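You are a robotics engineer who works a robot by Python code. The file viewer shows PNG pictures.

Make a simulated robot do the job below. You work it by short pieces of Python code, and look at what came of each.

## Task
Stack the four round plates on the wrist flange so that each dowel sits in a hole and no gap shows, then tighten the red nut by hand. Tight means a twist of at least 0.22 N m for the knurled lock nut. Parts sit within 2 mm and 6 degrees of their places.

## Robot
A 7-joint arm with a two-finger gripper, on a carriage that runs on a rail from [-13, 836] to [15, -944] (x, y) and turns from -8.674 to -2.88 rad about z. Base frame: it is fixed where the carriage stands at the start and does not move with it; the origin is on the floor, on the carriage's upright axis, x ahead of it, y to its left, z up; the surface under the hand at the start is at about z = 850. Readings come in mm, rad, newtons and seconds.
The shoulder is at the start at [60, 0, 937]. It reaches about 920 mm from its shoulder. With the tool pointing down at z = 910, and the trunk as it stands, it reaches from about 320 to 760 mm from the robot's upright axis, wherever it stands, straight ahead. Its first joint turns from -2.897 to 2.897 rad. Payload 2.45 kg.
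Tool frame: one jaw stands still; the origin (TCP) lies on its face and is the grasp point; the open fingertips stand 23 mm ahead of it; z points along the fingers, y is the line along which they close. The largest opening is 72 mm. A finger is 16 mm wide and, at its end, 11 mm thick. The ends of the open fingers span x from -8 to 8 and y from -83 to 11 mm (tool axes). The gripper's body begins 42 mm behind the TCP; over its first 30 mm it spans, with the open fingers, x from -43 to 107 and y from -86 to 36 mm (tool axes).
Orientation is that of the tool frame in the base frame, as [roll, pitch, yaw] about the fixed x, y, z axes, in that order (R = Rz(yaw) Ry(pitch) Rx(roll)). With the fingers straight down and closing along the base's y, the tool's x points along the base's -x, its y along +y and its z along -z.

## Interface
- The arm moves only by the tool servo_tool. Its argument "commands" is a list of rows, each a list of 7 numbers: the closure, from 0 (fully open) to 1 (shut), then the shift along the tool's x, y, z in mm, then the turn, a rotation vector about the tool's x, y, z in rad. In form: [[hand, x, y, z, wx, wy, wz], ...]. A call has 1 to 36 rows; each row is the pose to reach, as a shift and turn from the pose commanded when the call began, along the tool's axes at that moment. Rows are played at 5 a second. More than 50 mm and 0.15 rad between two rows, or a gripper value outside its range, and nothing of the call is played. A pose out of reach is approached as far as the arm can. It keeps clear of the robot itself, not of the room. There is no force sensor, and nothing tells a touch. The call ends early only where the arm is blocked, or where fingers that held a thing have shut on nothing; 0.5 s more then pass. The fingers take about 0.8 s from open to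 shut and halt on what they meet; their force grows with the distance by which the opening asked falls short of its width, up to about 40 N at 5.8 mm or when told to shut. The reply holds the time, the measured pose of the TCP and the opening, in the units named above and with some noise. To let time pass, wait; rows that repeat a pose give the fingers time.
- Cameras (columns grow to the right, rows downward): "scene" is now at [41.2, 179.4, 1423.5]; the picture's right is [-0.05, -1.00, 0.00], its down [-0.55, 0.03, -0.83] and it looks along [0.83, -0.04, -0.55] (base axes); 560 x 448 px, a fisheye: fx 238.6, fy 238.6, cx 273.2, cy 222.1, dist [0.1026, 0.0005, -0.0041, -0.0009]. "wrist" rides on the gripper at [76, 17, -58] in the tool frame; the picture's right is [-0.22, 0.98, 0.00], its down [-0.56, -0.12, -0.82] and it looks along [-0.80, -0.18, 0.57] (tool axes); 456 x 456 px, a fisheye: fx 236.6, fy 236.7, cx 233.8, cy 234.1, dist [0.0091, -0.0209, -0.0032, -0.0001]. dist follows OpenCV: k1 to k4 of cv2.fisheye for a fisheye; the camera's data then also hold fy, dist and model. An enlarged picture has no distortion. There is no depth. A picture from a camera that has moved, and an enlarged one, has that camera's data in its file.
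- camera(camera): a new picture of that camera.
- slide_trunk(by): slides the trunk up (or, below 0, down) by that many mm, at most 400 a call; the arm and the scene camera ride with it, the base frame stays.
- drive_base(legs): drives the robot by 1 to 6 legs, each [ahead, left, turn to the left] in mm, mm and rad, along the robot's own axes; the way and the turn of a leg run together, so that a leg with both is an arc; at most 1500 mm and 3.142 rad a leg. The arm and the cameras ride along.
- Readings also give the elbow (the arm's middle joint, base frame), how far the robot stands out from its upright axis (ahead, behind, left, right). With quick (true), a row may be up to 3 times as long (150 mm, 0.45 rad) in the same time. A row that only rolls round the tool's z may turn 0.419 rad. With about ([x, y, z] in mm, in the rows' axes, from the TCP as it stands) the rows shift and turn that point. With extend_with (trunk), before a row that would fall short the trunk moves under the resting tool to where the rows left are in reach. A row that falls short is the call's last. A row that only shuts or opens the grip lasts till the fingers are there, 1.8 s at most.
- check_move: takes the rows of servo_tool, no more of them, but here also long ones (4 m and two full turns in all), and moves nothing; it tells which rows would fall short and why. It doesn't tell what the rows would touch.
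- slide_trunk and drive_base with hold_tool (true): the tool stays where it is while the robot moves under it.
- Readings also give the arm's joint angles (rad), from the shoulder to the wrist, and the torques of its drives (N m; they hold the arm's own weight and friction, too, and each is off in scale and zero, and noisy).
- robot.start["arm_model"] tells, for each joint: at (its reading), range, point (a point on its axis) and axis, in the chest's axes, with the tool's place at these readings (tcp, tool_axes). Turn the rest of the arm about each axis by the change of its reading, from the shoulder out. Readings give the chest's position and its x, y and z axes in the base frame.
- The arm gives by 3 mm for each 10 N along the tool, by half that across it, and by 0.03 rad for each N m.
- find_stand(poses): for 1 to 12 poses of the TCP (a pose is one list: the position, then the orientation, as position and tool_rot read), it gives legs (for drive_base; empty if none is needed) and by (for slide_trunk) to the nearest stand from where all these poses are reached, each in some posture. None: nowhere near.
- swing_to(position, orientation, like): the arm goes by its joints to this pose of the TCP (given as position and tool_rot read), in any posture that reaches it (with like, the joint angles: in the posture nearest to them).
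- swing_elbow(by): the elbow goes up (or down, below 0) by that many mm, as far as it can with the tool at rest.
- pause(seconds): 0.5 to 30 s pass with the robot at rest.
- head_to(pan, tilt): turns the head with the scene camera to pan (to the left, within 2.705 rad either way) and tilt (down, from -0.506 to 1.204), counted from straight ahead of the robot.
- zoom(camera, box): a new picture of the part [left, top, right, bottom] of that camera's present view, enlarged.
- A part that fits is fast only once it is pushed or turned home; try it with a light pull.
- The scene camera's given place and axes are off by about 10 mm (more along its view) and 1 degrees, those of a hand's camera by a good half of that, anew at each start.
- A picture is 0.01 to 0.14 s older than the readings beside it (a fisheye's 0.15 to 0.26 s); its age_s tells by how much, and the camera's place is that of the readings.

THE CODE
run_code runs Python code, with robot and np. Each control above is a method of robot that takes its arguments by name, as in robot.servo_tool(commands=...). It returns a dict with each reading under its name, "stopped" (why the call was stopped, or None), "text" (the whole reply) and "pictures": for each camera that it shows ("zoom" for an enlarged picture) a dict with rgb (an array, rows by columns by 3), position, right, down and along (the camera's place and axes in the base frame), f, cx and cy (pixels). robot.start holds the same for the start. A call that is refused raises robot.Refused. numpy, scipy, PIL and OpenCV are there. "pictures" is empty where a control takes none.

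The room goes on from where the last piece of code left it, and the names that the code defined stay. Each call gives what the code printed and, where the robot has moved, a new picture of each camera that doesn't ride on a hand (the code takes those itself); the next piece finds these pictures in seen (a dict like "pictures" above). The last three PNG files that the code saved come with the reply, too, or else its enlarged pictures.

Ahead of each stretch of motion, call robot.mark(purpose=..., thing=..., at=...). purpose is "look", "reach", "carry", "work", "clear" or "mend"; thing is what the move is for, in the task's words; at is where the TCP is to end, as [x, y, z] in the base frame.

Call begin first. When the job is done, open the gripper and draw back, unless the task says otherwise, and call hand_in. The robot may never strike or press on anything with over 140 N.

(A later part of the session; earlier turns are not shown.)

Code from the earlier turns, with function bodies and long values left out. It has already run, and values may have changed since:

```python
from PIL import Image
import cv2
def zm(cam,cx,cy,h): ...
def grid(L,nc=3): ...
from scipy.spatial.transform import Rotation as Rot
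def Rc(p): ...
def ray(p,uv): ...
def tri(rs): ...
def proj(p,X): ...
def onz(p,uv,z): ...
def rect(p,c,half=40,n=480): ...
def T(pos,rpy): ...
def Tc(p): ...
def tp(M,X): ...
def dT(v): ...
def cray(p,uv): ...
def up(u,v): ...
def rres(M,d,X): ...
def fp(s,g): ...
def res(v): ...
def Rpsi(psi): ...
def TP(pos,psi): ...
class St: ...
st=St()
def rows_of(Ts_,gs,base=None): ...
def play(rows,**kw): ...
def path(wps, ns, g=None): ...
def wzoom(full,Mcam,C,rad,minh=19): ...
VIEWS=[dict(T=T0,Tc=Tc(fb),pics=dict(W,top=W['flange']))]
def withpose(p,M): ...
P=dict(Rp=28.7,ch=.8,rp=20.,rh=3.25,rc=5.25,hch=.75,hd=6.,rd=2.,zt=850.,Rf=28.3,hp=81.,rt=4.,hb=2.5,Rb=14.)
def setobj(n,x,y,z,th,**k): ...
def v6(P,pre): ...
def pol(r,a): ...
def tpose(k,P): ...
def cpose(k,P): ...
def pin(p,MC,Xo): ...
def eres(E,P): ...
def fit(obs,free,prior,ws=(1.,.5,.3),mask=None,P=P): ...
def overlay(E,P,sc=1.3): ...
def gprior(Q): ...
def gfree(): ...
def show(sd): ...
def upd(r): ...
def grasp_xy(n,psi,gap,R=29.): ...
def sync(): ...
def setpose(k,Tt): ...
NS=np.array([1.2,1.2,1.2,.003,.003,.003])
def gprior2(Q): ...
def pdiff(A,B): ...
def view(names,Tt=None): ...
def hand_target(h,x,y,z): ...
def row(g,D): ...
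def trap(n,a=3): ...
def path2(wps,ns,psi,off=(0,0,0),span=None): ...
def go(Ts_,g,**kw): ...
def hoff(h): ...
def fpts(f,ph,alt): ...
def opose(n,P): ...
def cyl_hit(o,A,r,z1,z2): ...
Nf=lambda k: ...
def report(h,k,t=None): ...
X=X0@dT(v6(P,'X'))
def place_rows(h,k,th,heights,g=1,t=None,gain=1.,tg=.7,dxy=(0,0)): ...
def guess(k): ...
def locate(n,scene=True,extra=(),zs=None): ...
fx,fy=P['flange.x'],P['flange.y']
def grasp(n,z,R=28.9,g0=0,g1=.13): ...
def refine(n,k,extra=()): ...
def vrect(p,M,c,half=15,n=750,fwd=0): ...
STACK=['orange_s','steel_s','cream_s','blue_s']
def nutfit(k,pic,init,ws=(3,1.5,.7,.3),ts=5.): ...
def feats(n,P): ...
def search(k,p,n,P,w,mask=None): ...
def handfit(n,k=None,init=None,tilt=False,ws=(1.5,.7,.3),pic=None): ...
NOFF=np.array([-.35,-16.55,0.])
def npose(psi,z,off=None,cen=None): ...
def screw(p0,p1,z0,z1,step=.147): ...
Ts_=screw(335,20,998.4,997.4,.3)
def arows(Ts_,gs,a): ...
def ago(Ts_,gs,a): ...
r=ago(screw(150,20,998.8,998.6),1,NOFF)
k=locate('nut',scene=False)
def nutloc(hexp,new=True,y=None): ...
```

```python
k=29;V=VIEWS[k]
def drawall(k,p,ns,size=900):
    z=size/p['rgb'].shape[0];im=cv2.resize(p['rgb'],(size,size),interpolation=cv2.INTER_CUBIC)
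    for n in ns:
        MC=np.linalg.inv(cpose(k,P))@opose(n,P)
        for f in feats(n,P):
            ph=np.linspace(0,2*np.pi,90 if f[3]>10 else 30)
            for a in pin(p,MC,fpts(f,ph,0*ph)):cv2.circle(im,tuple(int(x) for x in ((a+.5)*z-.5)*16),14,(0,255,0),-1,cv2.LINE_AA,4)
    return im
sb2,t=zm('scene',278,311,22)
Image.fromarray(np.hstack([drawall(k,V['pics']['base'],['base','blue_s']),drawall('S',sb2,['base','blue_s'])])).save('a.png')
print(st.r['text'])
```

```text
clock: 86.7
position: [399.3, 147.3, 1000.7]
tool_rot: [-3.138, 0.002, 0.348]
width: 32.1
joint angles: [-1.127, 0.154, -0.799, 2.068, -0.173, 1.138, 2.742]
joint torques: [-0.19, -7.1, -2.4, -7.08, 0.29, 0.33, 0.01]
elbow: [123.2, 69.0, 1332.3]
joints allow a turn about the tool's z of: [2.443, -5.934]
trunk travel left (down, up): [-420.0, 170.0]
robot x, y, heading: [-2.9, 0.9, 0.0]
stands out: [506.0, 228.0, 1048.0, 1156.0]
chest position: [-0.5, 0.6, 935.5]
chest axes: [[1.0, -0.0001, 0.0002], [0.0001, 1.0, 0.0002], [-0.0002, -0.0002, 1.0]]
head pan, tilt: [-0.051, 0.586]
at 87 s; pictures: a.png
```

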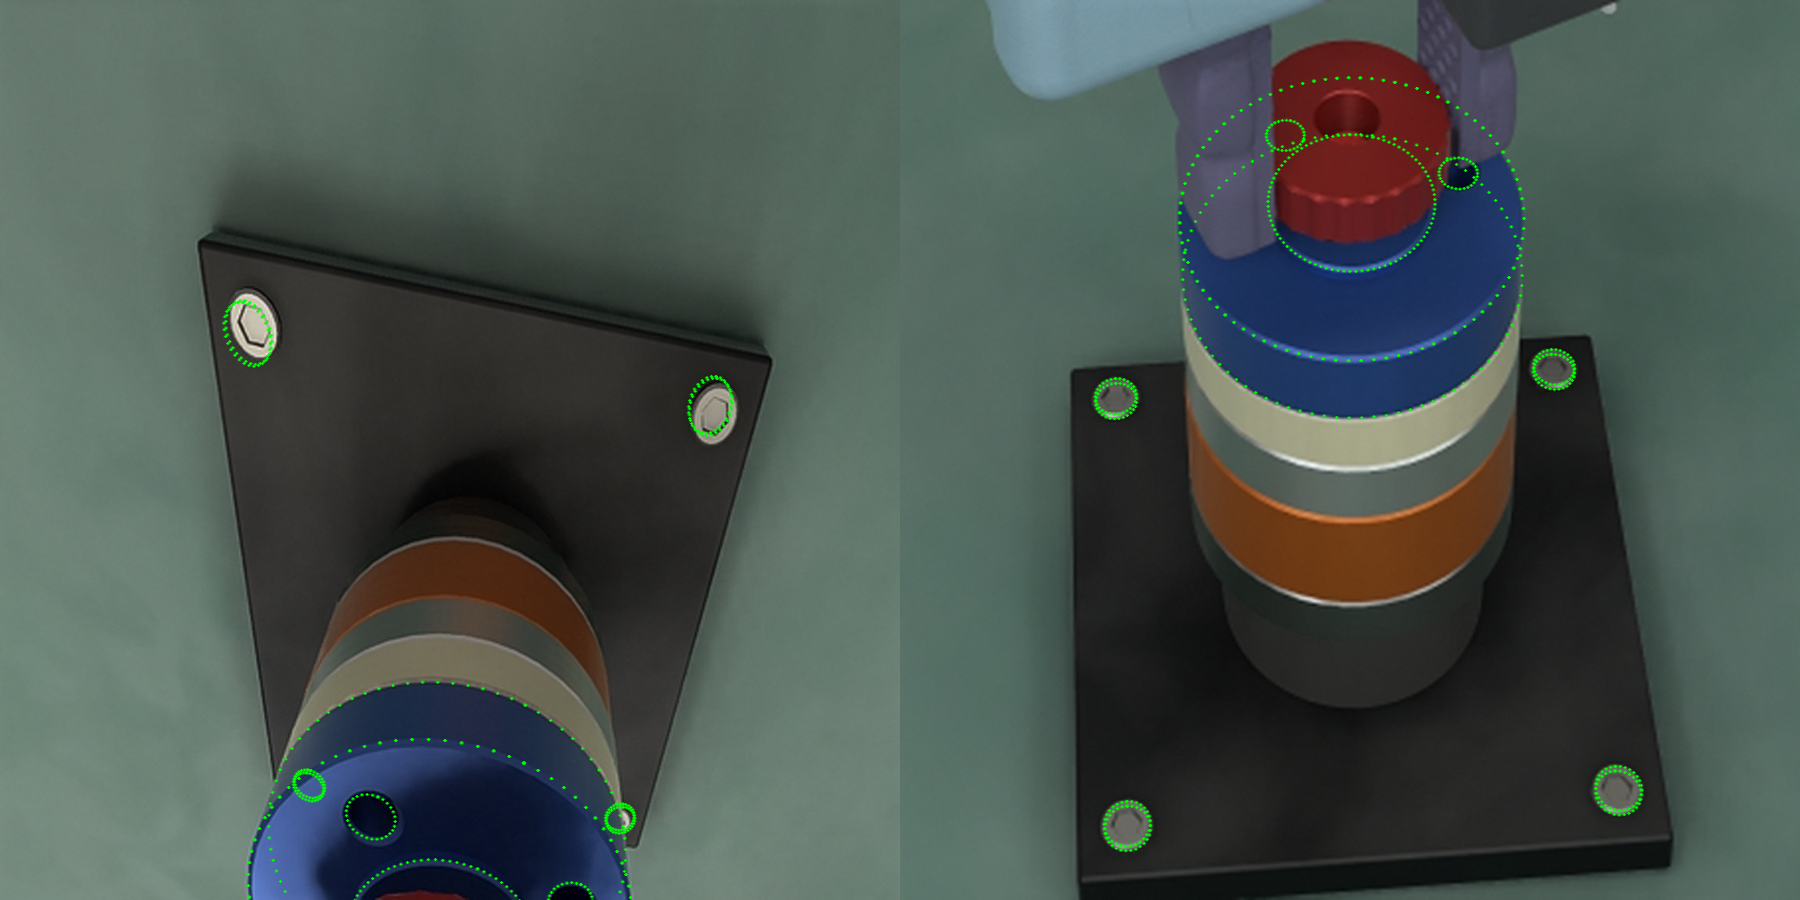

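```python
NS=np.array([1.2,1.2,1.2,.004,.004,.03])
OFFO=np.array([-.35,-23.,0])
def unwind(p0,p1,z):
    GO=.36
    Ts_=[st.cmd.copy(),npose(p0+2,z,NOFF+.6*(OFFO-NOFF)),npose(p0+10,z,OFFO)];gs=[GO]*3
    a,b=p0+10,p1-10;n=int(np.ceil(np.radians(b-a)/.4))+1
    Ts_+=[npose(a+s*(b-a),z,OFFO) for s in trap(n,1)];gs+=[GO]*n
    Ts_+=[npose(p1-3,z,NOFF+.5*(OFFO-NOFF)),npose(p1,z,NOFF+.12*(OFFO-NOFF)),npose(p1,z,NOFF+.03*(OFFO-NOFF))];gs+=[GO,.41,.46]
    Ts_.append(Ts_[-1]);gs.append(1)
    return ago(Ts_,gs,OFFO)
robot.mark(purpose='work',thing='red nut',at=[*map(float,npose(335,1000)[:3,3])])
try:
    r=unwind(20,335,1000.0);hn=nutloc(74.8)
except robot.Refused as e: print('refused',e)
```

```text
refused row 4 steps farther than a row can; nothing moved
at 87 s; pictures: scene
```

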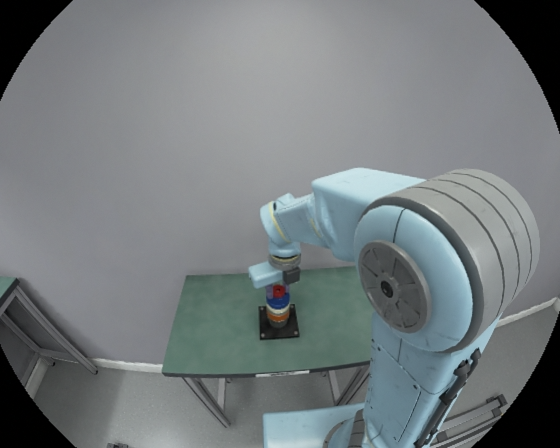

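```python
def ago(Ts_,gs,a,**kw):
    rows=arows(Ts_,gs,a);a=[float(x) for x in a]
    c=robot.check_move(commands=rows,about=a)['text']
    assert c.startswith('every row'),c
    r=robot.servo_tool(commands=rows,about=a,**kw);st.cmd=Ts_[-1].copy();upd(r);print([l for l in r['text'].split('\n') if 'allow' in l]);assert r['stopped'] is None;return r
def unwind(p0,p1,z):
    GO=.36
    Ts_=[st.cmd.copy(),npose(p0+2,z,NOFF+.6*(OFFO-NOFF)),npose(p0+10,z,OFFO)];gs=[GO]*3
    a,b=p0+10,p1-12;n=int(np.ceil(np.radians(b-a)/.28))
    Ts_+=[npose(a+s*(b-a),z,OFFO) for s in np.arange(1,n+1)/n];gs+=[GO]*n
    Ts_+=[npose(p1-3,z,NOFF+.5*(OFFO-NOFF)),npose(p1,z,NOFF+.15*(OFFO-NOFF)),npose(p1,z,NOFF+.04*(OFFO-NOFF))];gs+=[GO,.41,.46]
    Ts_.append(Ts_[-1]);gs.append(1)
    return ago(Ts_,gs,OFFO,quick=True)
r=unwind(20,330,1000.0);hn=nutloc(74.8)
```

```text
t 92.2 pos [ 385.53  146.74 1001.  ] read [386.6, 148.1, 999.4] cmd [ 385.96  146.97 1000.  ] psi 330.20 tilt [-2.16 -2.53] cmdtilt [0. 0.] w 32.5 stopped None
  q [-0.532, 0.084, -0.113, 2.105, -0.293, 1.117, -2.51] tau [0.01, -11.06, -2.69, -9.56, 0.18, 0.23, 0.05]
["joints allow a turn about the tool's z of: [5.585, -0.524]"]
view 30 ['nut_h']
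n 81 med|e| 0.23 out 0.01
pred [ -0.3  16.5 -10.1]
nut_h.x -0.88±0.24; nut_h.y 16.93±0.12; nut_h.z -9.52±0.23; nut_h.rx 1.37±3.67; nut_h.ry -1.23±3.90
n 273 med|e| 0.51 out 0.00
bottom centre - post [0.01 0.01] above flange 74.70 th 330.22 tilt [-0.93  2.81] vis-cmd [ 0.36 -0.41  0.93 -3.38  0.83  3.9 ]
at 92 s; pictures: scene, a.png
```

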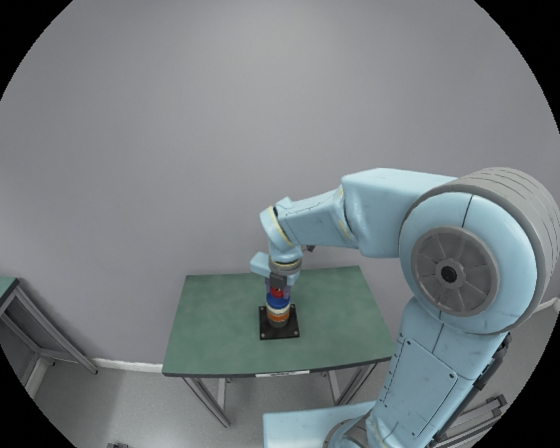

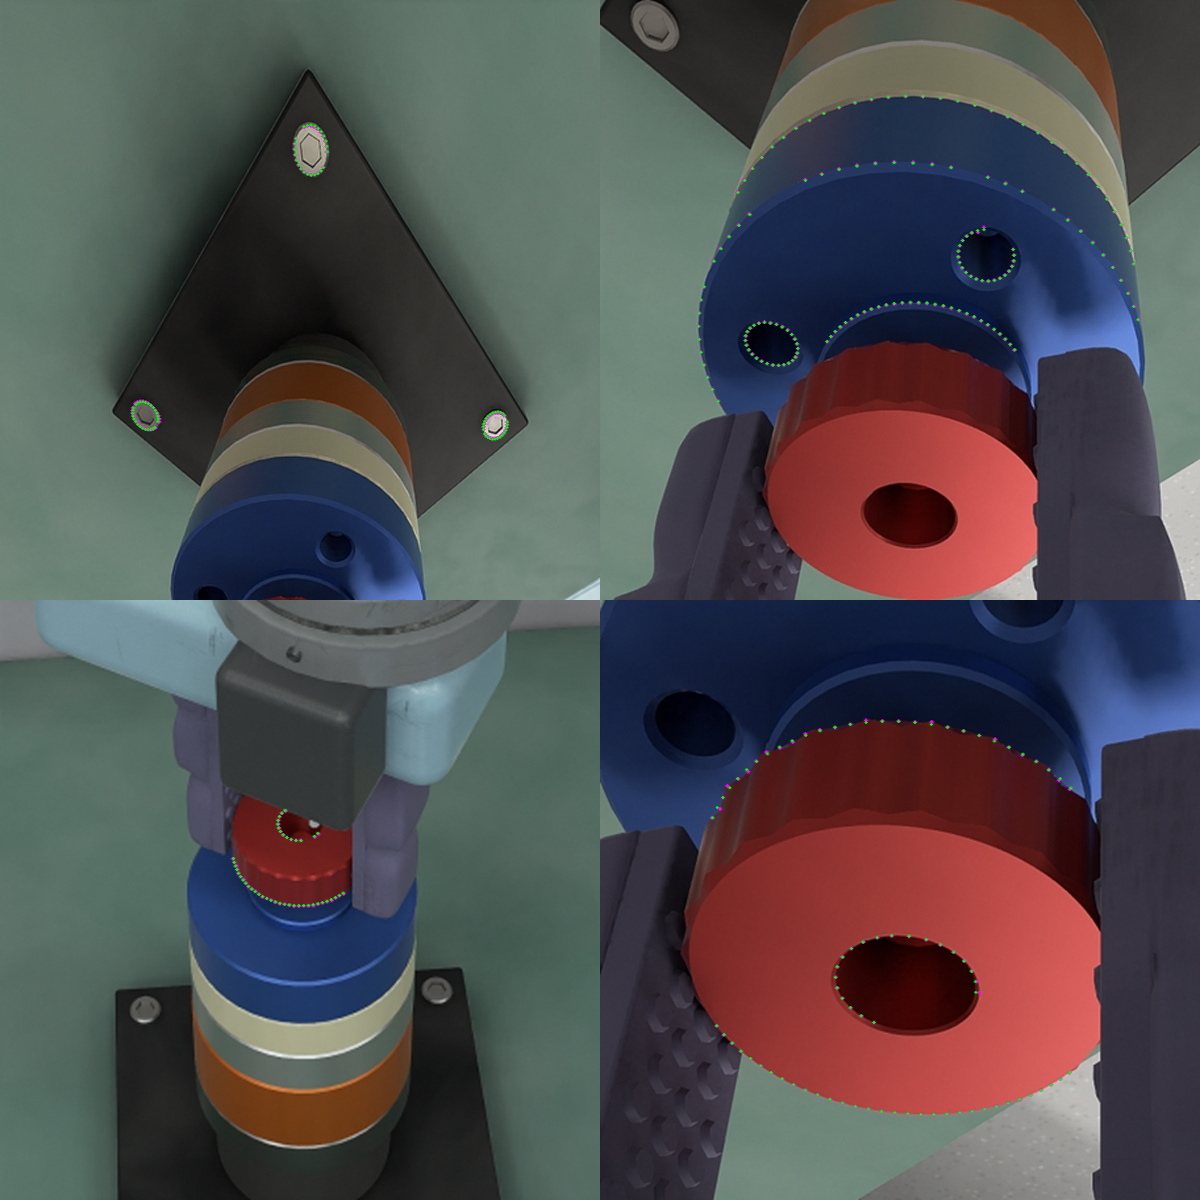

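```python
NOFF=np.array([-.55,-16.7,0.]);OFFO=np.array([-.55,-23.,0])
def screw(p0,p1,z0,z1,step=.149):
    n=int(np.ceil(np.radians(abs(p1-p0))/step))+1;s=trap(n,1)
    return [npose(p0+a*(p1-p0),z0+a*(z1-z0)) for a in s]
robot.mark(purpose='work',thing='red nut',at=[*map(float,npose(32,997.8)[:3,3])])
r=ago(screw(330,32,999.4,997.8),1,NOFF);hn=nutloc(73.4)
assert abs(r['joint torques'][6])<.2 and hn>72
robot.mark(purpose='work',thing='red nut',at=[*map(float,npose(330,998.8)[:3,3])])
r=unwind(32,330,925.5+hn);hn=nutloc(hn)
```

```text
t 99.8 pos [403.58 149.29 999.79] read [403.3, 147.7, 997.6] cmd [403.38 147.83 997.8 ] psi 31.74 tilt [ 3.49 -1.47] cmdtilt [0. 0.] w 32.5 stopped None
  q [-0.946, 0.141, -0.593, 2.063, -0.213, 1.126, 2.587] tau [0.62, -11.37, -3.65, -8.75, 0.02, 0.0, 0.01]
["joints allow a turn about the tool's z of: [2.618, -5.585]"]
view 31 ['nut_h']
n 76 med|e| 0.20 out 0.01
pred [-0.3  16.5  -9.52]
nut_h.x -0.75±0.24; nut_h.y 16.57±0.12; nut_h.z -9.38±0.23; nut_h.rx 0.53±3.81; nut_h.ry -0.48±3.88
n 253 med|e| 0.56 out 0.02
bottom centre - post [ 0.01 -0.05] above flange 73.37 th 32.54 tilt [-5.45 -0.07] vis-cmd [-0.01  0.15  1.66 -0.66 -5.32  9.33]
t 105.6 pos [ 386.69  147.21 1000.02] read [387.6, 147.6, 998.2] cmd [386.06 146.74 998.87] psi 330.28 tilt [ 0.35 -3.22] cmdtilt [0. 0.] w 32.5 stopped None
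  q [-0.44, 0.087, -0.016, 2.107, -0.302, 1.112, -2.499] tau [0.5, -11.21, -2.58, -8.62, -0.12, 0.46, -0.01]
["joints allow a turn about the tool's z of: [5.585, -0.524]"]
view 32 ['nut_h']
n 80 med|e| 0.23 out 0.01
pred [-0.3  16.5  -9.38]
nut_h.x -1.15±0.24; nut_h.y 16.59±0.13; nut_h.z -9.30±0.24; nut_h.rx 1.15±3.73; nut_h.ry -1.22±3.93
n 274 med|e| 0.60 out 0.01
bottom centre - post [-0.02  0.03] above flange 73.42 th 330.27 tilt [-1.73  2.96] vis-cmd [ 0.63 -0.    0.57 -3.36 -0.1   4.7 ]
at 106 s; pictures: scene, a.png
```

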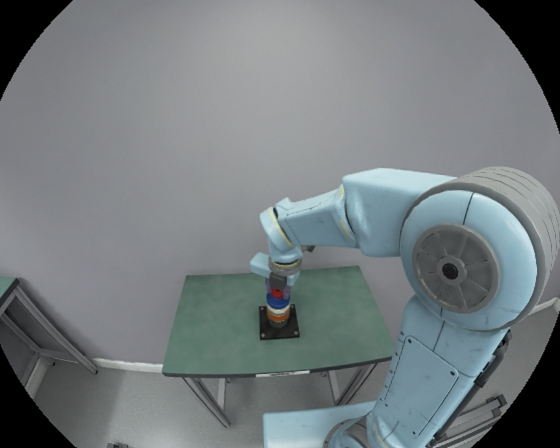

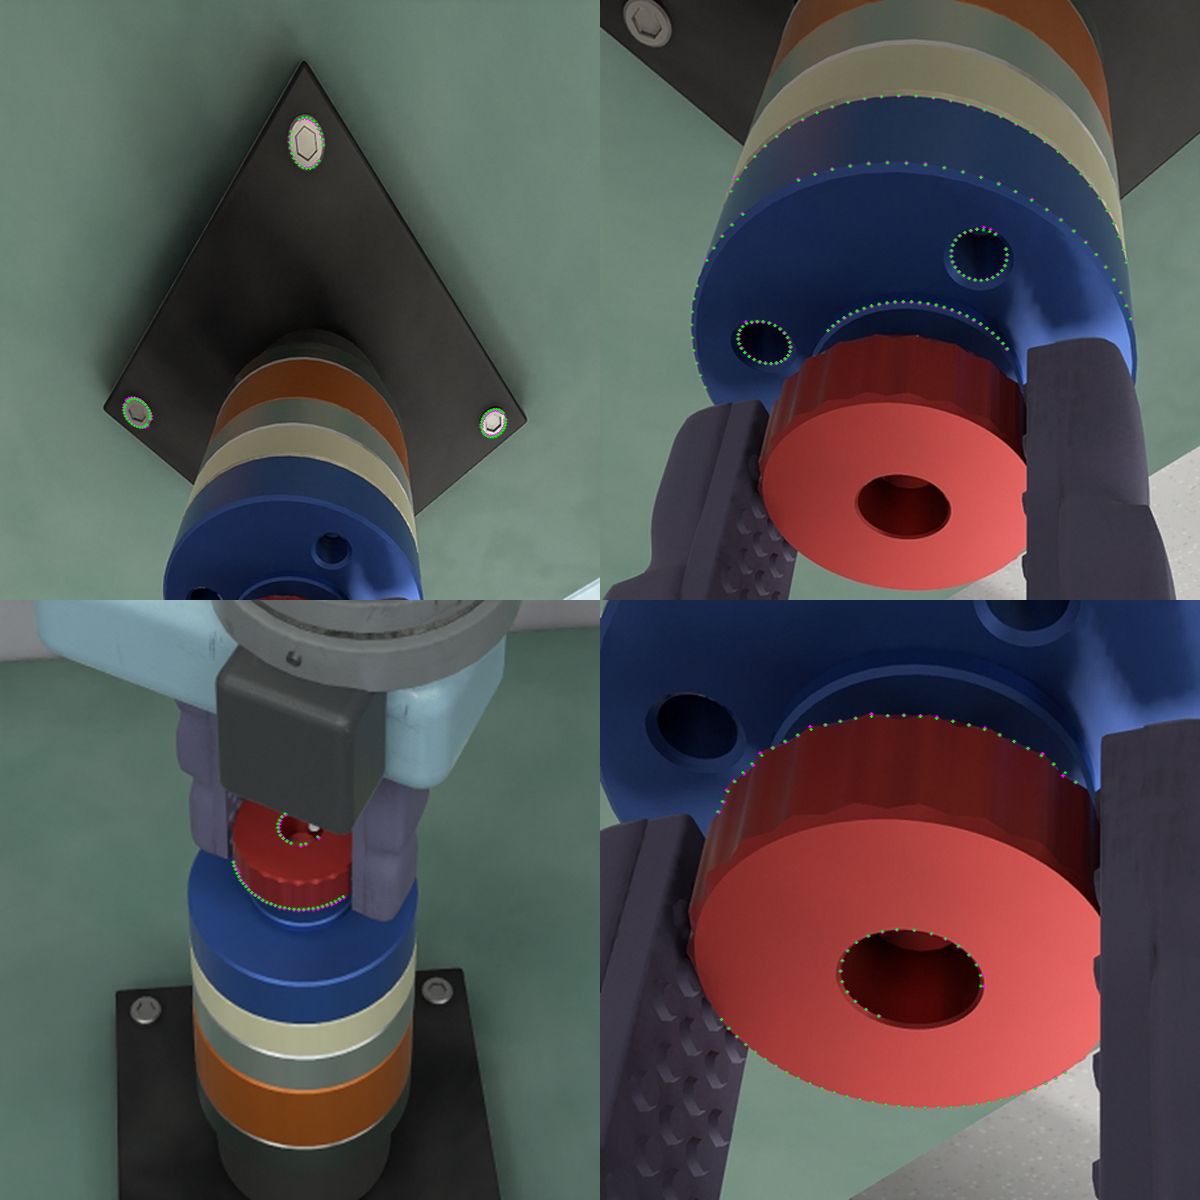

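```python
robot.mark(purpose='work',thing='red nut',at=[*map(float,npose(32,996.6)[:3,3])])
r=ago(screw(330,32,998.1,996.6),1,NOFF);hn=nutloc(72.2)
assert abs(r['joint torques'][6])<.2 and hn>71.5
robot.mark(purpose='work',thing='red nut',at=[*map(float,npose(330,998)[:3,3])])
r=unwind(32,330,925.8+hn);hn=nutloc(hn)
```

```text
t 113.2 pos [403.15 147.86 998.93] read [404.4, 149.4, 996.5] cmd [403.38 147.83 996.6 ] psi 31.84 tilt [0.41 2.03] cmdtilt [0. 0.] w 31.7 stopped None
  q [-0.963, 0.147, -0.616, 2.065, -0.199, 1.122, 2.573] tau [0.27, -10.03, -3.19, -8.4, 0.08, 0.32, 0.04]
["joints allow a turn about the tool's z of: [2.618, -5.585]"]
view 33 ['nut_h']
n 73 med|e| 0.24 out 0.03
pred [-0.3 16.5 -9.3]
nut_h.x -0.79±0.25; nut_h.y 16.36±0.13; nut_h.z -9.00±0.24; nut_h.rx -0.70±3.92; nut_h.ry 0.73±3.97
n 250 med|e| 0.51 out 0.02
bottom centre - post [0.04 0.01] above flange 72.04 th 32.94 tilt [-7.42 -2.3 ] vis-cmd [-0.01  0.41  1.13  3.23 -7.67 16.36]
t 118.7 pos [386.85 147.55 998.98] read [387.1, 149.0, 996.4] cmd [386.06 146.74 997.84] psi 330.09 tilt [-1.79 -2.54] cmdtilt [0. 0.] w 31.7 stopped None
  q [-0.445, 0.089, -0.023, 2.11, -0.297, 1.107, -2.498] tau [0.34, -11.55, -2.7, -8.37, -0.07, 0.34, 0.04]
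["joints allow a turn about the tool's z of: [5.585, -0.524]"]
view 34 ['nut_h']
n 80 med|e| 0.22 out 0.01
pred [-0.3 16.5 -9. ]
nut_h.x -0.90±0.24; nut_h.y 16.75±0.12; nut_h.z -8.84±0.23; nut_h.rx 0.87±3.66; nut_h.ry -1.79±3.90
n 266 med|e| 0.60 out 0.01
bottom centre - post [ 0.03 -0.05] above flange 72.28 th 330.15 tilt [-0.61  2.57] vis-cmd [ 0.37 -0.11 -0.02 -2.42  1.37  2.57]
at 119 s; pictures: scene, a.png
```

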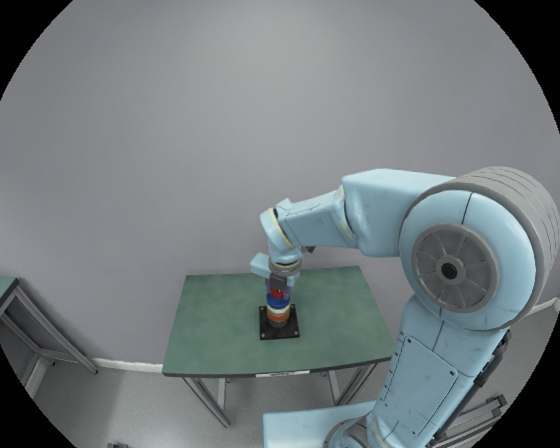

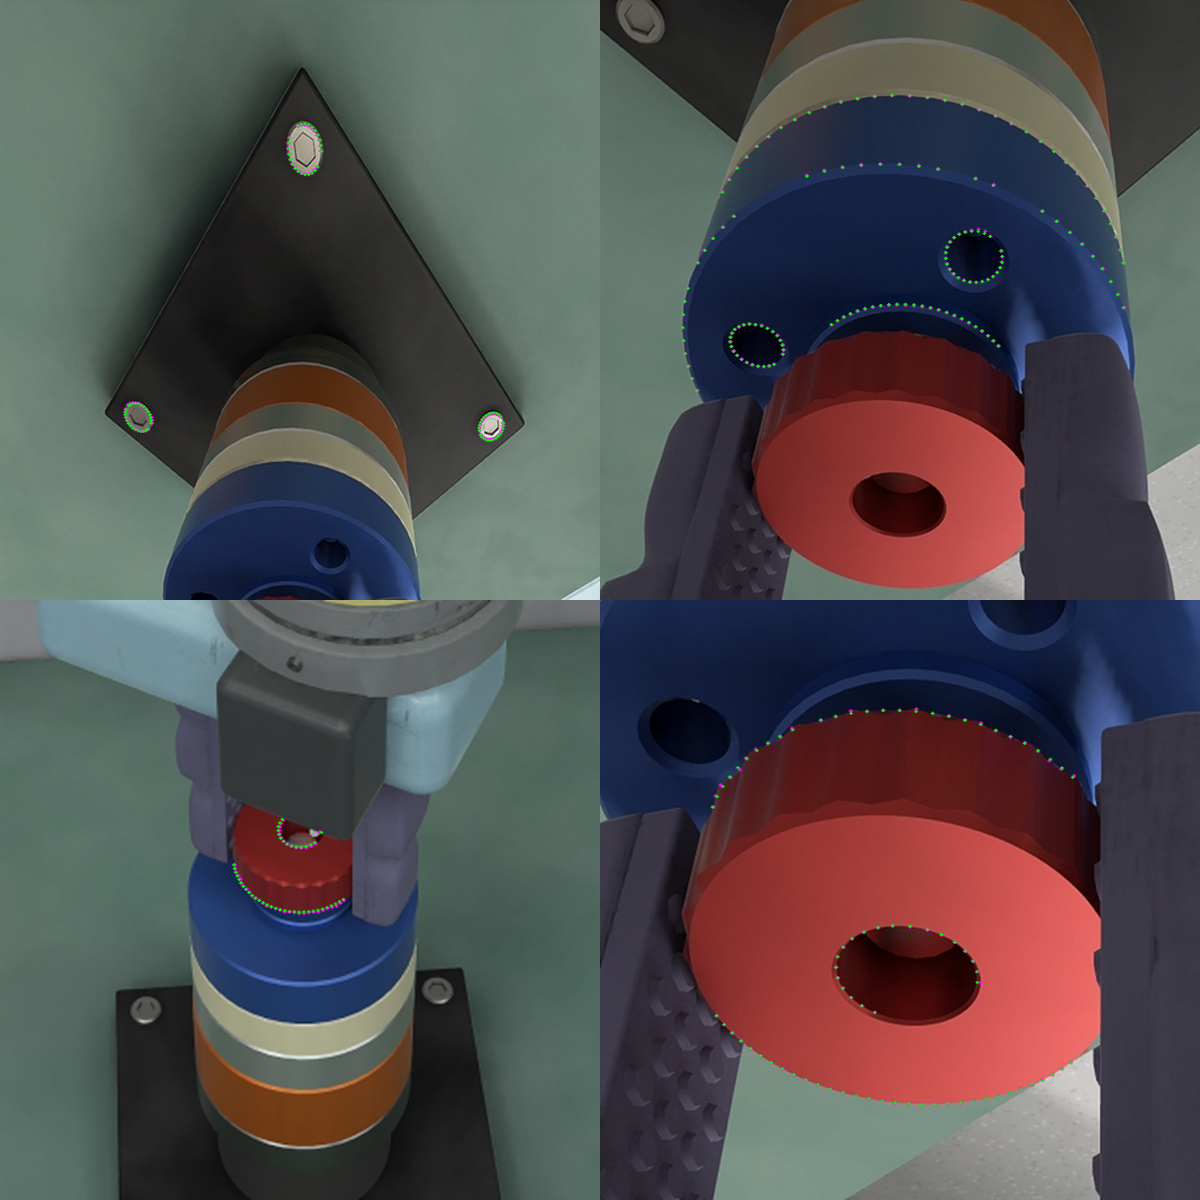

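```python
robot.mark(purpose='work',thing='red nut',at=[*map(float,npose(32,995.4)[:3,3])])
r=ago(screw(330,120,997.0,995.8),1,NOFF);hn=nutloc(71.35)
assert abs(r['joint torques'][6])<.17 and hn>70.9
r=ago(screw(120,32,995.8,995.4),1,NOFF);hn=nutloc(70.95)
```

```text
t 124.3 pos [407.32 170.76 997.05] read [408.4, 171.2, 996.3] cmd [408.25 170.52 995.8 ] psi 120.12 tilt [1.   1.07] cmdtilt [0. 0.] w 31.7 stopped None
  q [-0.785, 0.164, -0.372, 2.028, -0.232, 1.126, 1.119] tau [0.29, -11.78, -2.76, -10.62, 0.14, -0.18, -0.09]
["joints allow a turn about the tool's z of: [4.014, -4.189]"]
view 35 ['nut_h']
n 86 med|e| 0.15 out 0.01
pred [-0.3  16.5  -8.84]
nut_h.x -1.05±0.25; nut_h.y 16.41±0.12; nut_h.z -8.96±0.23; nut_h.rx -0.24±3.67; nut_h.ry -0.27±3.81
n 192 med|e| 0.60 out 0.01
bottom centre - post [ 0.05 -0.25] above flange 71.11 th 120.31 tilt [ 0.37 -3.97] vis-cmd [-0.59 -0.08  0.95  3.62  0.43  5.47]
t 127.1 pos [403.4  148.94 997.01] read [403.7, 149.1, 995.6] cmd [403.38 147.83 995.4 ] psi 31.72 tilt [0.38 2.7 ] cmdtilt [0. 0.] w 31.7 stopped None
  q [-0.976, 0.152, -0.632, 2.068, -0.188, 1.117, 2.566] tau [1.56, -10.4, -4.72, -8.03, -0.53, -0.28, -0.02]
["joints allow a turn about the tool's z of: [2.618, -5.585]"]
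view 36 ['nut_h']
n 74 med|e| 0.23 out 0.05
pred [-0.3  16.5  -8.96]
nut_h.x -0.86±0.26; nut_h.y 16.36±0.13; nut_h.z -8.82±0.24; nut_h.rx -2.05±3.89; nut_h.ry -0.93±3.95
n 244 med|e| 0.56 out 0.02
bottom centre - post [-0.09 -0.04] above flange 70.79 th 33.49 tilt [-2.21 -1.74] vis-cmd [ 0.19  0.51  0.83  2.93 -0.34 25.95]
at 127 s; pictures: scene, a.png
```

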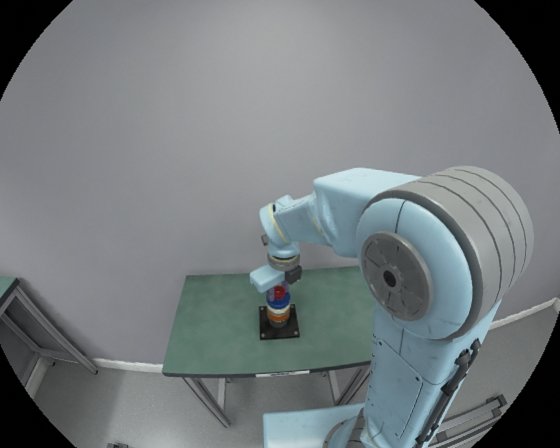

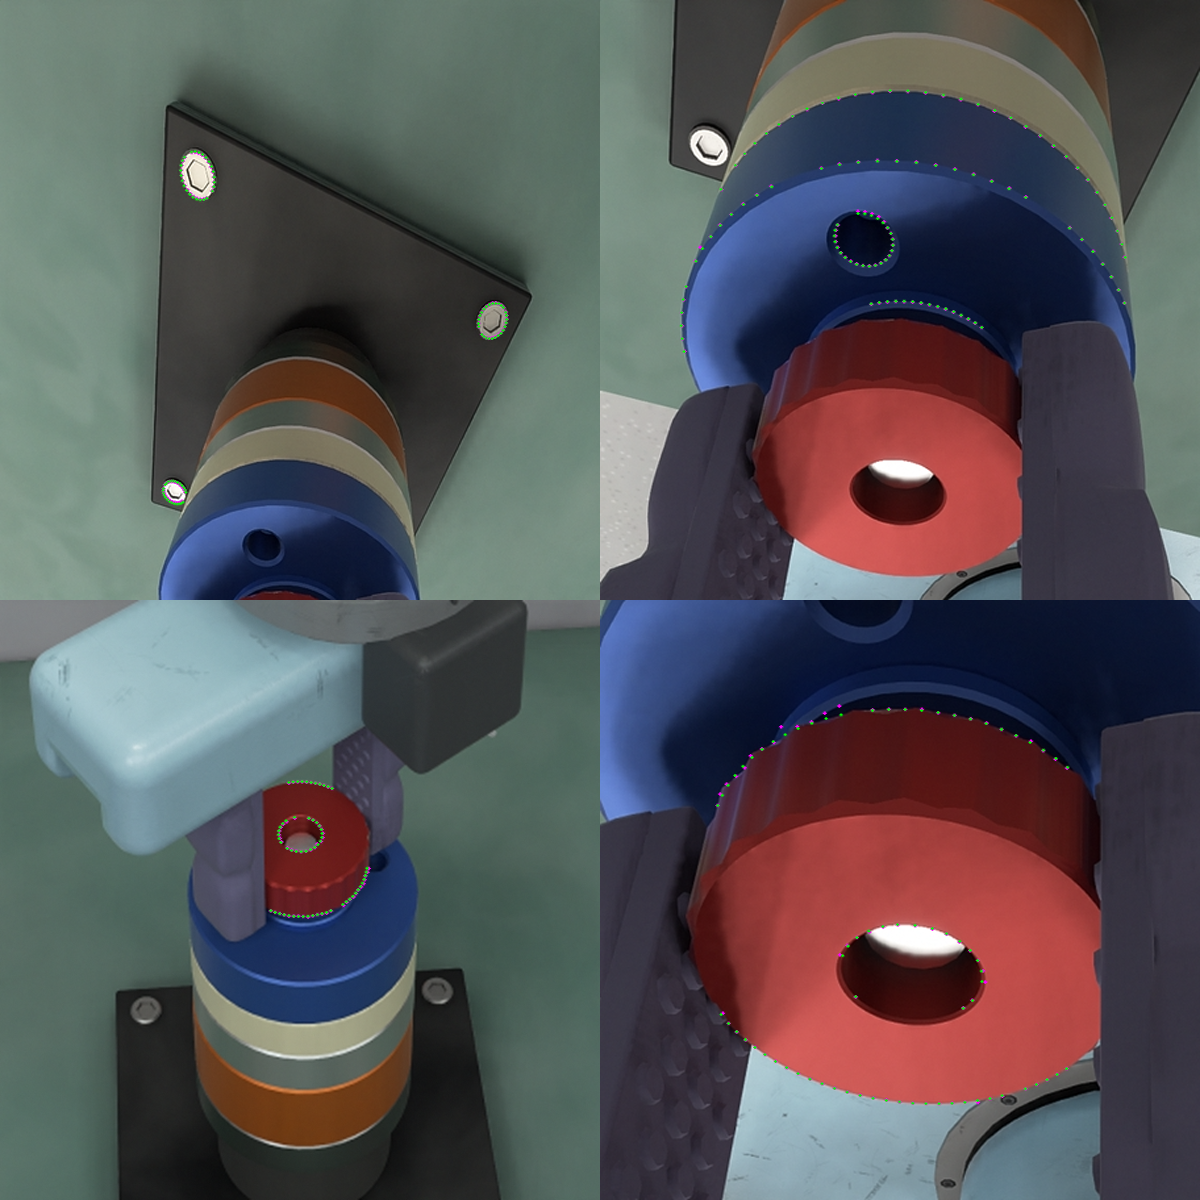

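```python
AM=robot.start['arm_model']
def jac(q):
    M=np.eye(4);ax=[];pt=[];fr=[]
    for a,p,q0,qi in zip(AM['axis'],AM['point'],AM['at'],q):
        a=np.array(a)/np.linalg.norm(a);p=np.array(p);ax.append(M[:3,:3]@a);pt.append(tp(M,p)[0])
        D=np.eye(4);D[:3,:3]=Rot.from_rotvec(a*(qi-q0)).as_matrix();D[:3,3]=p-D[:3,:3]@p;M=M@D;fr.append(M.copy())
    Tt=np.eye(4);Tt[:3,:3]=np.array(AM['tool_axes']).T;Tt[:3,3]=AM['tcp'];Tt=M@Tt
    c=tp(Tt,[NOFF[0],NOFF[1],15])[0]
    return np.array([np.r_[np.cross(a,(c-p)/1e3),a] for a,p in zip(ax,pt)])
def twist(r):
    J=jac(r['joint angles']);tau=np.array(r['joint torques'])
    b=np.array([-.2,-12.6,-2.6,-9.2,.15,.15,-.02]);sg=np.array([.35,1.,.4,.6,.12,.15,.04])
    A=np.vstack([J/sg[:,None],np.diag([1/6,1/6,1/10,1/.25,1/.25,1/3.])]);w=np.linalg.lstsq(A,np.r_[(tau-b)/sg,np.zeros(6)],rcond=None)[0]
    print('  force',w[:3],'clockwise twist %.2f'%-w[5],'tau7',tau[6]);return -w[5]
for l in st.log[-10:]:twist(l['r'])
robot.mark(purpose='work',thing='red nut',at=[*map(float,npose(330,997)[:3,3])])
r=unwind(32,330,997.0);hn=nutloc(70.85);twist(r)
robot.mark(purpose='work',thing='red nut',at=[*map(float,npose(150,995.5)[:3,3])])
psi=330;zc=996.4
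for d in [95]+[20]*8:
    r=ago(screw(psi,psi-d,zc,zc-d/240),1,NOFF);psi-=d;zc-=d/240
    if twist(r)>.14:break
print(psi);hn=nutloc(70.3)
```

```text
force [  2.01  -1.17 -13.86] clockwise twist -0.03 tau7 -0.02
  force [-0.29  2.63 -8.6 ] clockwise twist 0.02 tau7 0.02
  force [ 0.72  0.74 -9.95] clockwise twist 0.03 tau7 0.01
  force [ 0.88  0.21 -0.96] clockwise twist 0.06 tau7 0.05
  force [ 1.46 -1.65 -2.45] clockwise twist 0.03 tau7 0.01
  force [-0.63 -1.56 -1.38] clockwise twist 0.01 tau7 -0.01
  force [ 0.31 -1.01 -3.57] clockwise twist 0.07 tau7 0.04
  force [-0.43 -1.23 -2.01] clockwise twist 0.05 tau7 0.04
  force [2.81 0.42 0.63] clockwise twist -0.05 tau7 -0.09
  force [ 2.71 -4.24 -5.13] clockwise twist 0.01 tau7 -0.02
t 132.6 pos [386.73 146.88 998.65] read [387.7, 148.0, 995.0] cmd [386.06 146.74 997.  ] psi 330.23 tilt [ 3.68 -4.82] cmdtilt [0. 0.] w 31.7 stopped None
  q [-0.447, 0.089, -0.021, 2.114, -0.302, 1.098, -2.489] tau [0.19, -11.76, -2.43, -8.74, -0.08, 0.46, -0.01]
["joints allow a turn about the tool's z of: [5.585, -0.524]"]
view 37 ['nut_h']
n 79 med|e| 0.26 out 0.04
pred [-0.3  16.5  -8.82]
nut_h.x -0.72±0.25; nut_h.y 16.52±0.13; nut_h.z -9.12±0.24; nut_h.rx 0.53±3.81; nut_h.ry 0.39±3.92
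n 244 med|e| 0.67 out 0.01
bottom centre - post [ 0.18 -0.26] above flange 71.25 th 330.21 tilt [-4.19  5.4 ] vis-cmd [ 0.39  0.05  0.08 -6.05 -4.25  3.58]
  force [-1.01 -1.11 -0.58] clockwise twist 0.01 tau7 -0.01
t 135.6 pos [380.01 169.27 998.46] read [379.7, 169.6, 995.8] cmd [380.07 170.82 996.  ] psi 235.18 tilt [-2.15 -0.56] cmdtilt [0. 0.] w 31.7 stopped None
  q [-0.674, 0.103, -0.199, 2.098, -0.276, 1.107, -0.799] tau [0.56, -11.62, -2.51, -8.71, 0.15, 0.56, 0.07]
["joints allow a turn about the tool's z of: [3.84, -2.269]"]
  force [-0.87 -1.3  -0.79] clockwise twist 0.07 tau7 0.07
t 136.6 pos [384.31 174.02 997.76] read [385.3, 176.6, 995.7] cmd [384.03 175.06 995.92] psi 215.10 tilt [-1.99 -0.13] cmdtilt [0. 0.] w 31.7 stopped None
  q [-0.693, 0.115, -0.216, 2.082, -0.271, 1.11, -0.452] tau [-1.07, -11.38, -2.04, -9.51, 0.32, 0.33, -0.05]
["joints allow a turn about the tool's z of: [3.491, -2.618]"]
  force [-0.62  1.72 -0.25] clockwise twist -0.02 tau7 -0.05
t 137.8 pos [388.85 178.34 997.64] read [390.3, 176.9, 995.2] cmd [389.21 177.69 995.84] psi 195.13 tilt [-2.29  1.68] cmdtilt [0. 0.] w 31.7 stopped None
  q [-0.714, 0.129, -0.243, 2.066, -0.264, 1.115, -0.113] tau [-1.39, -11.3, -0.87, -9.99, 0.57, -0.1, 0.06]
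["joints allow a turn about the tool's z of: [3.142, -2.967]"]
  force [ 0.94  4.61 -1.5 ] clockwise twist 0.11 tau7 0.06
t 138.9 pos [393.7  178.42 996.25] read [396.4, 178.2, 995.0] cmd [394.97 178.38 995.75] psi 175.13 tilt [-1.64  1.72] cmdtilt [0. 0.] w 31.7 stopped None
  q [-0.733, 0.143, -0.272, 2.051, -0.255, 1.119, 0.216] tau [-2.08, -11.62, -1.52, -10.39, 0.7, 0.14, 0.0]
["joints allow a turn about the tool's z of: [5.061, -3.316]"]
  force [0.03 4.56 0.55] clockwise twist 0.01 tau7 0.0
t 139.9 pos [399.19 177.28 996.24] read [400.3, 176.7, 995.3] cmd [400.62 177.06 995.67] psi 155.15 tilt [-1.95  3.27] cmdtilt [0. 0.] w 31.7 stopped None
  q [-0.752, 0.152, -0.307, 2.04, -0.246, 1.122, 0.546] tau [-1.32, -12.78, -2.14, -10.79, 0.36, 0.25, 0.01]
["joints allow a turn about the tool's z of: [4.712, -3.665]"]
  force [-0.1   2.43  3.49] clockwise twist 0.01 tau7 0.01
t 140.9 pos [403.82 172.94 995.92] read [404.9, 172.9, 995.7] cmd [405.48 173.89 995.59] psi 135.39 tilt [-0.17  1.34] cmdtilt [0. 0.] w 31.7 stopped None
  q [-0.773, 0.161, -0.346, 2.032, -0.236, 1.124, 0.867] tau [-1.07, -12.08, -2.65, -9.71, 0.32, 0.28, 0.02]
["joints allow a turn about the tool's z of: [4.363, -4.014]"]
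  force [-0.31  1.34  0.83] clockwise twist 0.02 tau7 0.02
t 141.9 pos [407.83 169.1  996.84] read [408.2, 169.7, 994.4] cmd [408.96 169.25 995.5 ] psi 115.12 tilt [0.57 2.39] cmdtilt [0. 0.] w 31.7 stopped None
  q [-0.794, 0.166, -0.387, 2.03, -0.227, 1.124, 1.194] tau [0.25, -12.47, -3.86, -9.44, -0.07, 0.35, -0.02]
["joints allow a turn about the tool's z of: [1.92, -4.363]"]
  force [-0.12 -2.08  1.67] clockwise twist 0.04 tau7 -0.02
t 142.9 pos [409.35 165.41 996.58] read [410.8, 164.6, 995.1] cmd [410.65 163.7  995.42] psi 95.35 tilt [1.36 4.22] cmdtilt [0. 0.] w 31.7 stopped None
  q [-0.819, 0.168, -0.431, 2.032, -0.216, 1.124, 1.517] tau [1.05, -12.2, -3.98, -9.71, -0.11, 0.11, -0.02]
["joints allow a turn about the tool's z of: [1.571, -4.712]"]
  force [ 1.5  -2.62  0.97] clockwise twist 0.05 tau7 -0.02
t 144.0 pos [409.53 158.61 995.67] read [410.0, 157.7, 993.0] cmd [410.33 157.91 995.34] psi 75.44 tilt [-0.13  5.06] cmdtilt [0. 0.] w 31.7 stopped None
  q [-0.845, 0.164, -0.475, 2.039, -0.208, 1.124, 1.84] tau [1.4, -12.63, -4.41, -9.97, 0.02, -0.22, 0.34]
["joints allow a turn about the tool's z of: [1.222, -4.887]"]
  force [ 3.36 -2.06  0.17] clockwise twist 0.39 tau7 0.34
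75
view 38 ['nut_h']
n 72 med|e| 0.50 out 0.04
pred [-0.3  16.5  -9.12]
nut_h.x -0.42±0.28; nut_h.y 16.13±0.14; nut_h.z -8.92±0.27; nut_h.rx -0.84±3.95; nut_h.ry 0.19±4.08
n 177 med|e| 0.58 out 0.01
bottom centre - post [0.27 0.22] above flange 70.40 th 77.04 tilt [-0.13 -5.81] vis-cmd [-0.28  0.56  0.61  6.19  0.54 35.57]
at 144 s; pictures: scene, a.png
```

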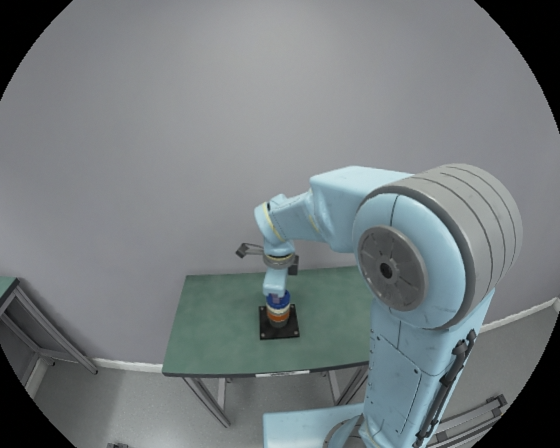

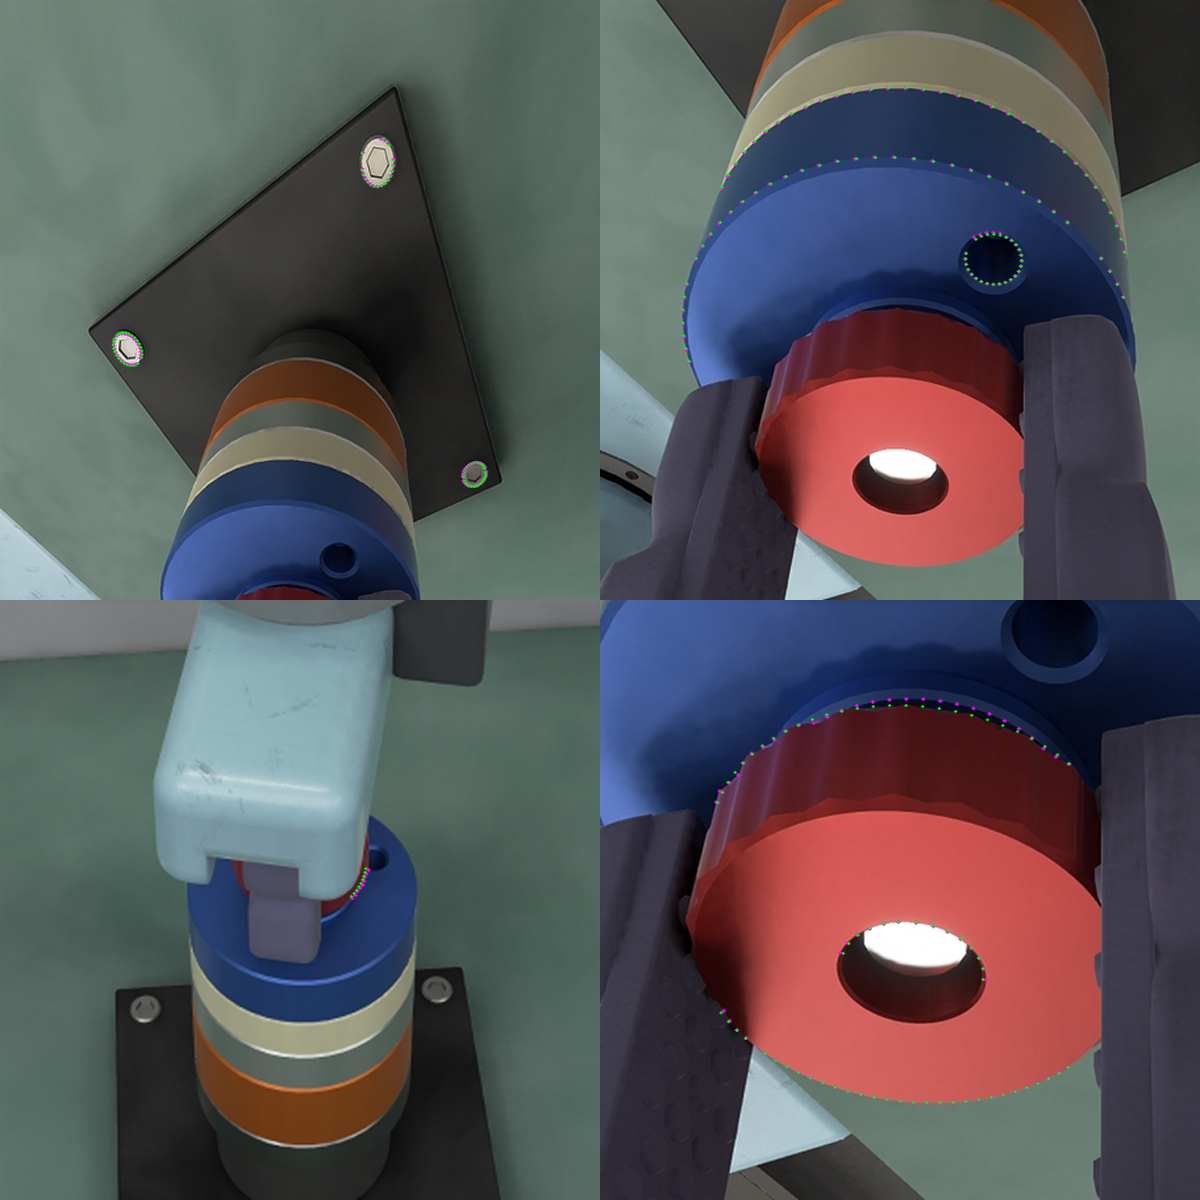

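```python
p_before=VIEWS[38]['pics']['nut_h'];p_grip=VIEWS[37]['pics']['nut_h']
robot.mark(purpose='work',thing='red nut',at=[*map(float,npose(71,zc)[:3,3])])
r=ago([npose(73.5,zc),npose(72,zc),npose(71,zc)],1,NOFF);psi=71;twist(r);print('yaw read',np.degrees(r['tool_rot'][2]))
hn=nutloc(70.1)
def hrect(p): return rect(withpose(p,cpose('H',P)),[-.8,16.5,-9.1],22,600)
Image.fromarray(np.hstack([hrect(p_grip),hrect(p_before),hrect(VIEWS[-1]['pics']['nut_h'])])).save('r.png')
```

```text
t 144.8 pos [408.68 157.33 996.36] read [410.3, 157.6, 995.2] cmd [410.03 156.78 995.34] psi 71.67 tilt [-0.91  4.42] cmdtilt [0. 0.] w 31.7 stopped None
  q [-0.85, 0.164, -0.483, 2.04, -0.206, 1.122, 1.902] tau [0.77, -12.35, -4.11, -10.46, 0.26, -0.34, 0.37]
["joints allow a turn about the tool's z of: [3.316, -5.061]"]
  force [ 4.06 -0.28  0.04] clockwise twist 0.38 tau7 0.37
yaw read 71.56242861183983
view 39 ['nut_h']
n 73 med|e| 0.54 out 0.05
pred [-0.3  16.5  -8.92]
nut_h.x -0.38±0.28; nut_h.y 16.17±0.14; nut_h.z -9.06±0.27; nut_h.rx -1.04±3.94; nut_h.ry -0.00±4.08
n 185 med|e| 0.58 out 0.01
bottom centre - post [0.21 0.19] above flange 70.26 th 72.57 tilt [-0.15 -6.47] vis-cmd [-0.31  0.36  0.6   6.79  0.75 27.36]
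at 145 s; pictures: scene, a.png, r.png
```

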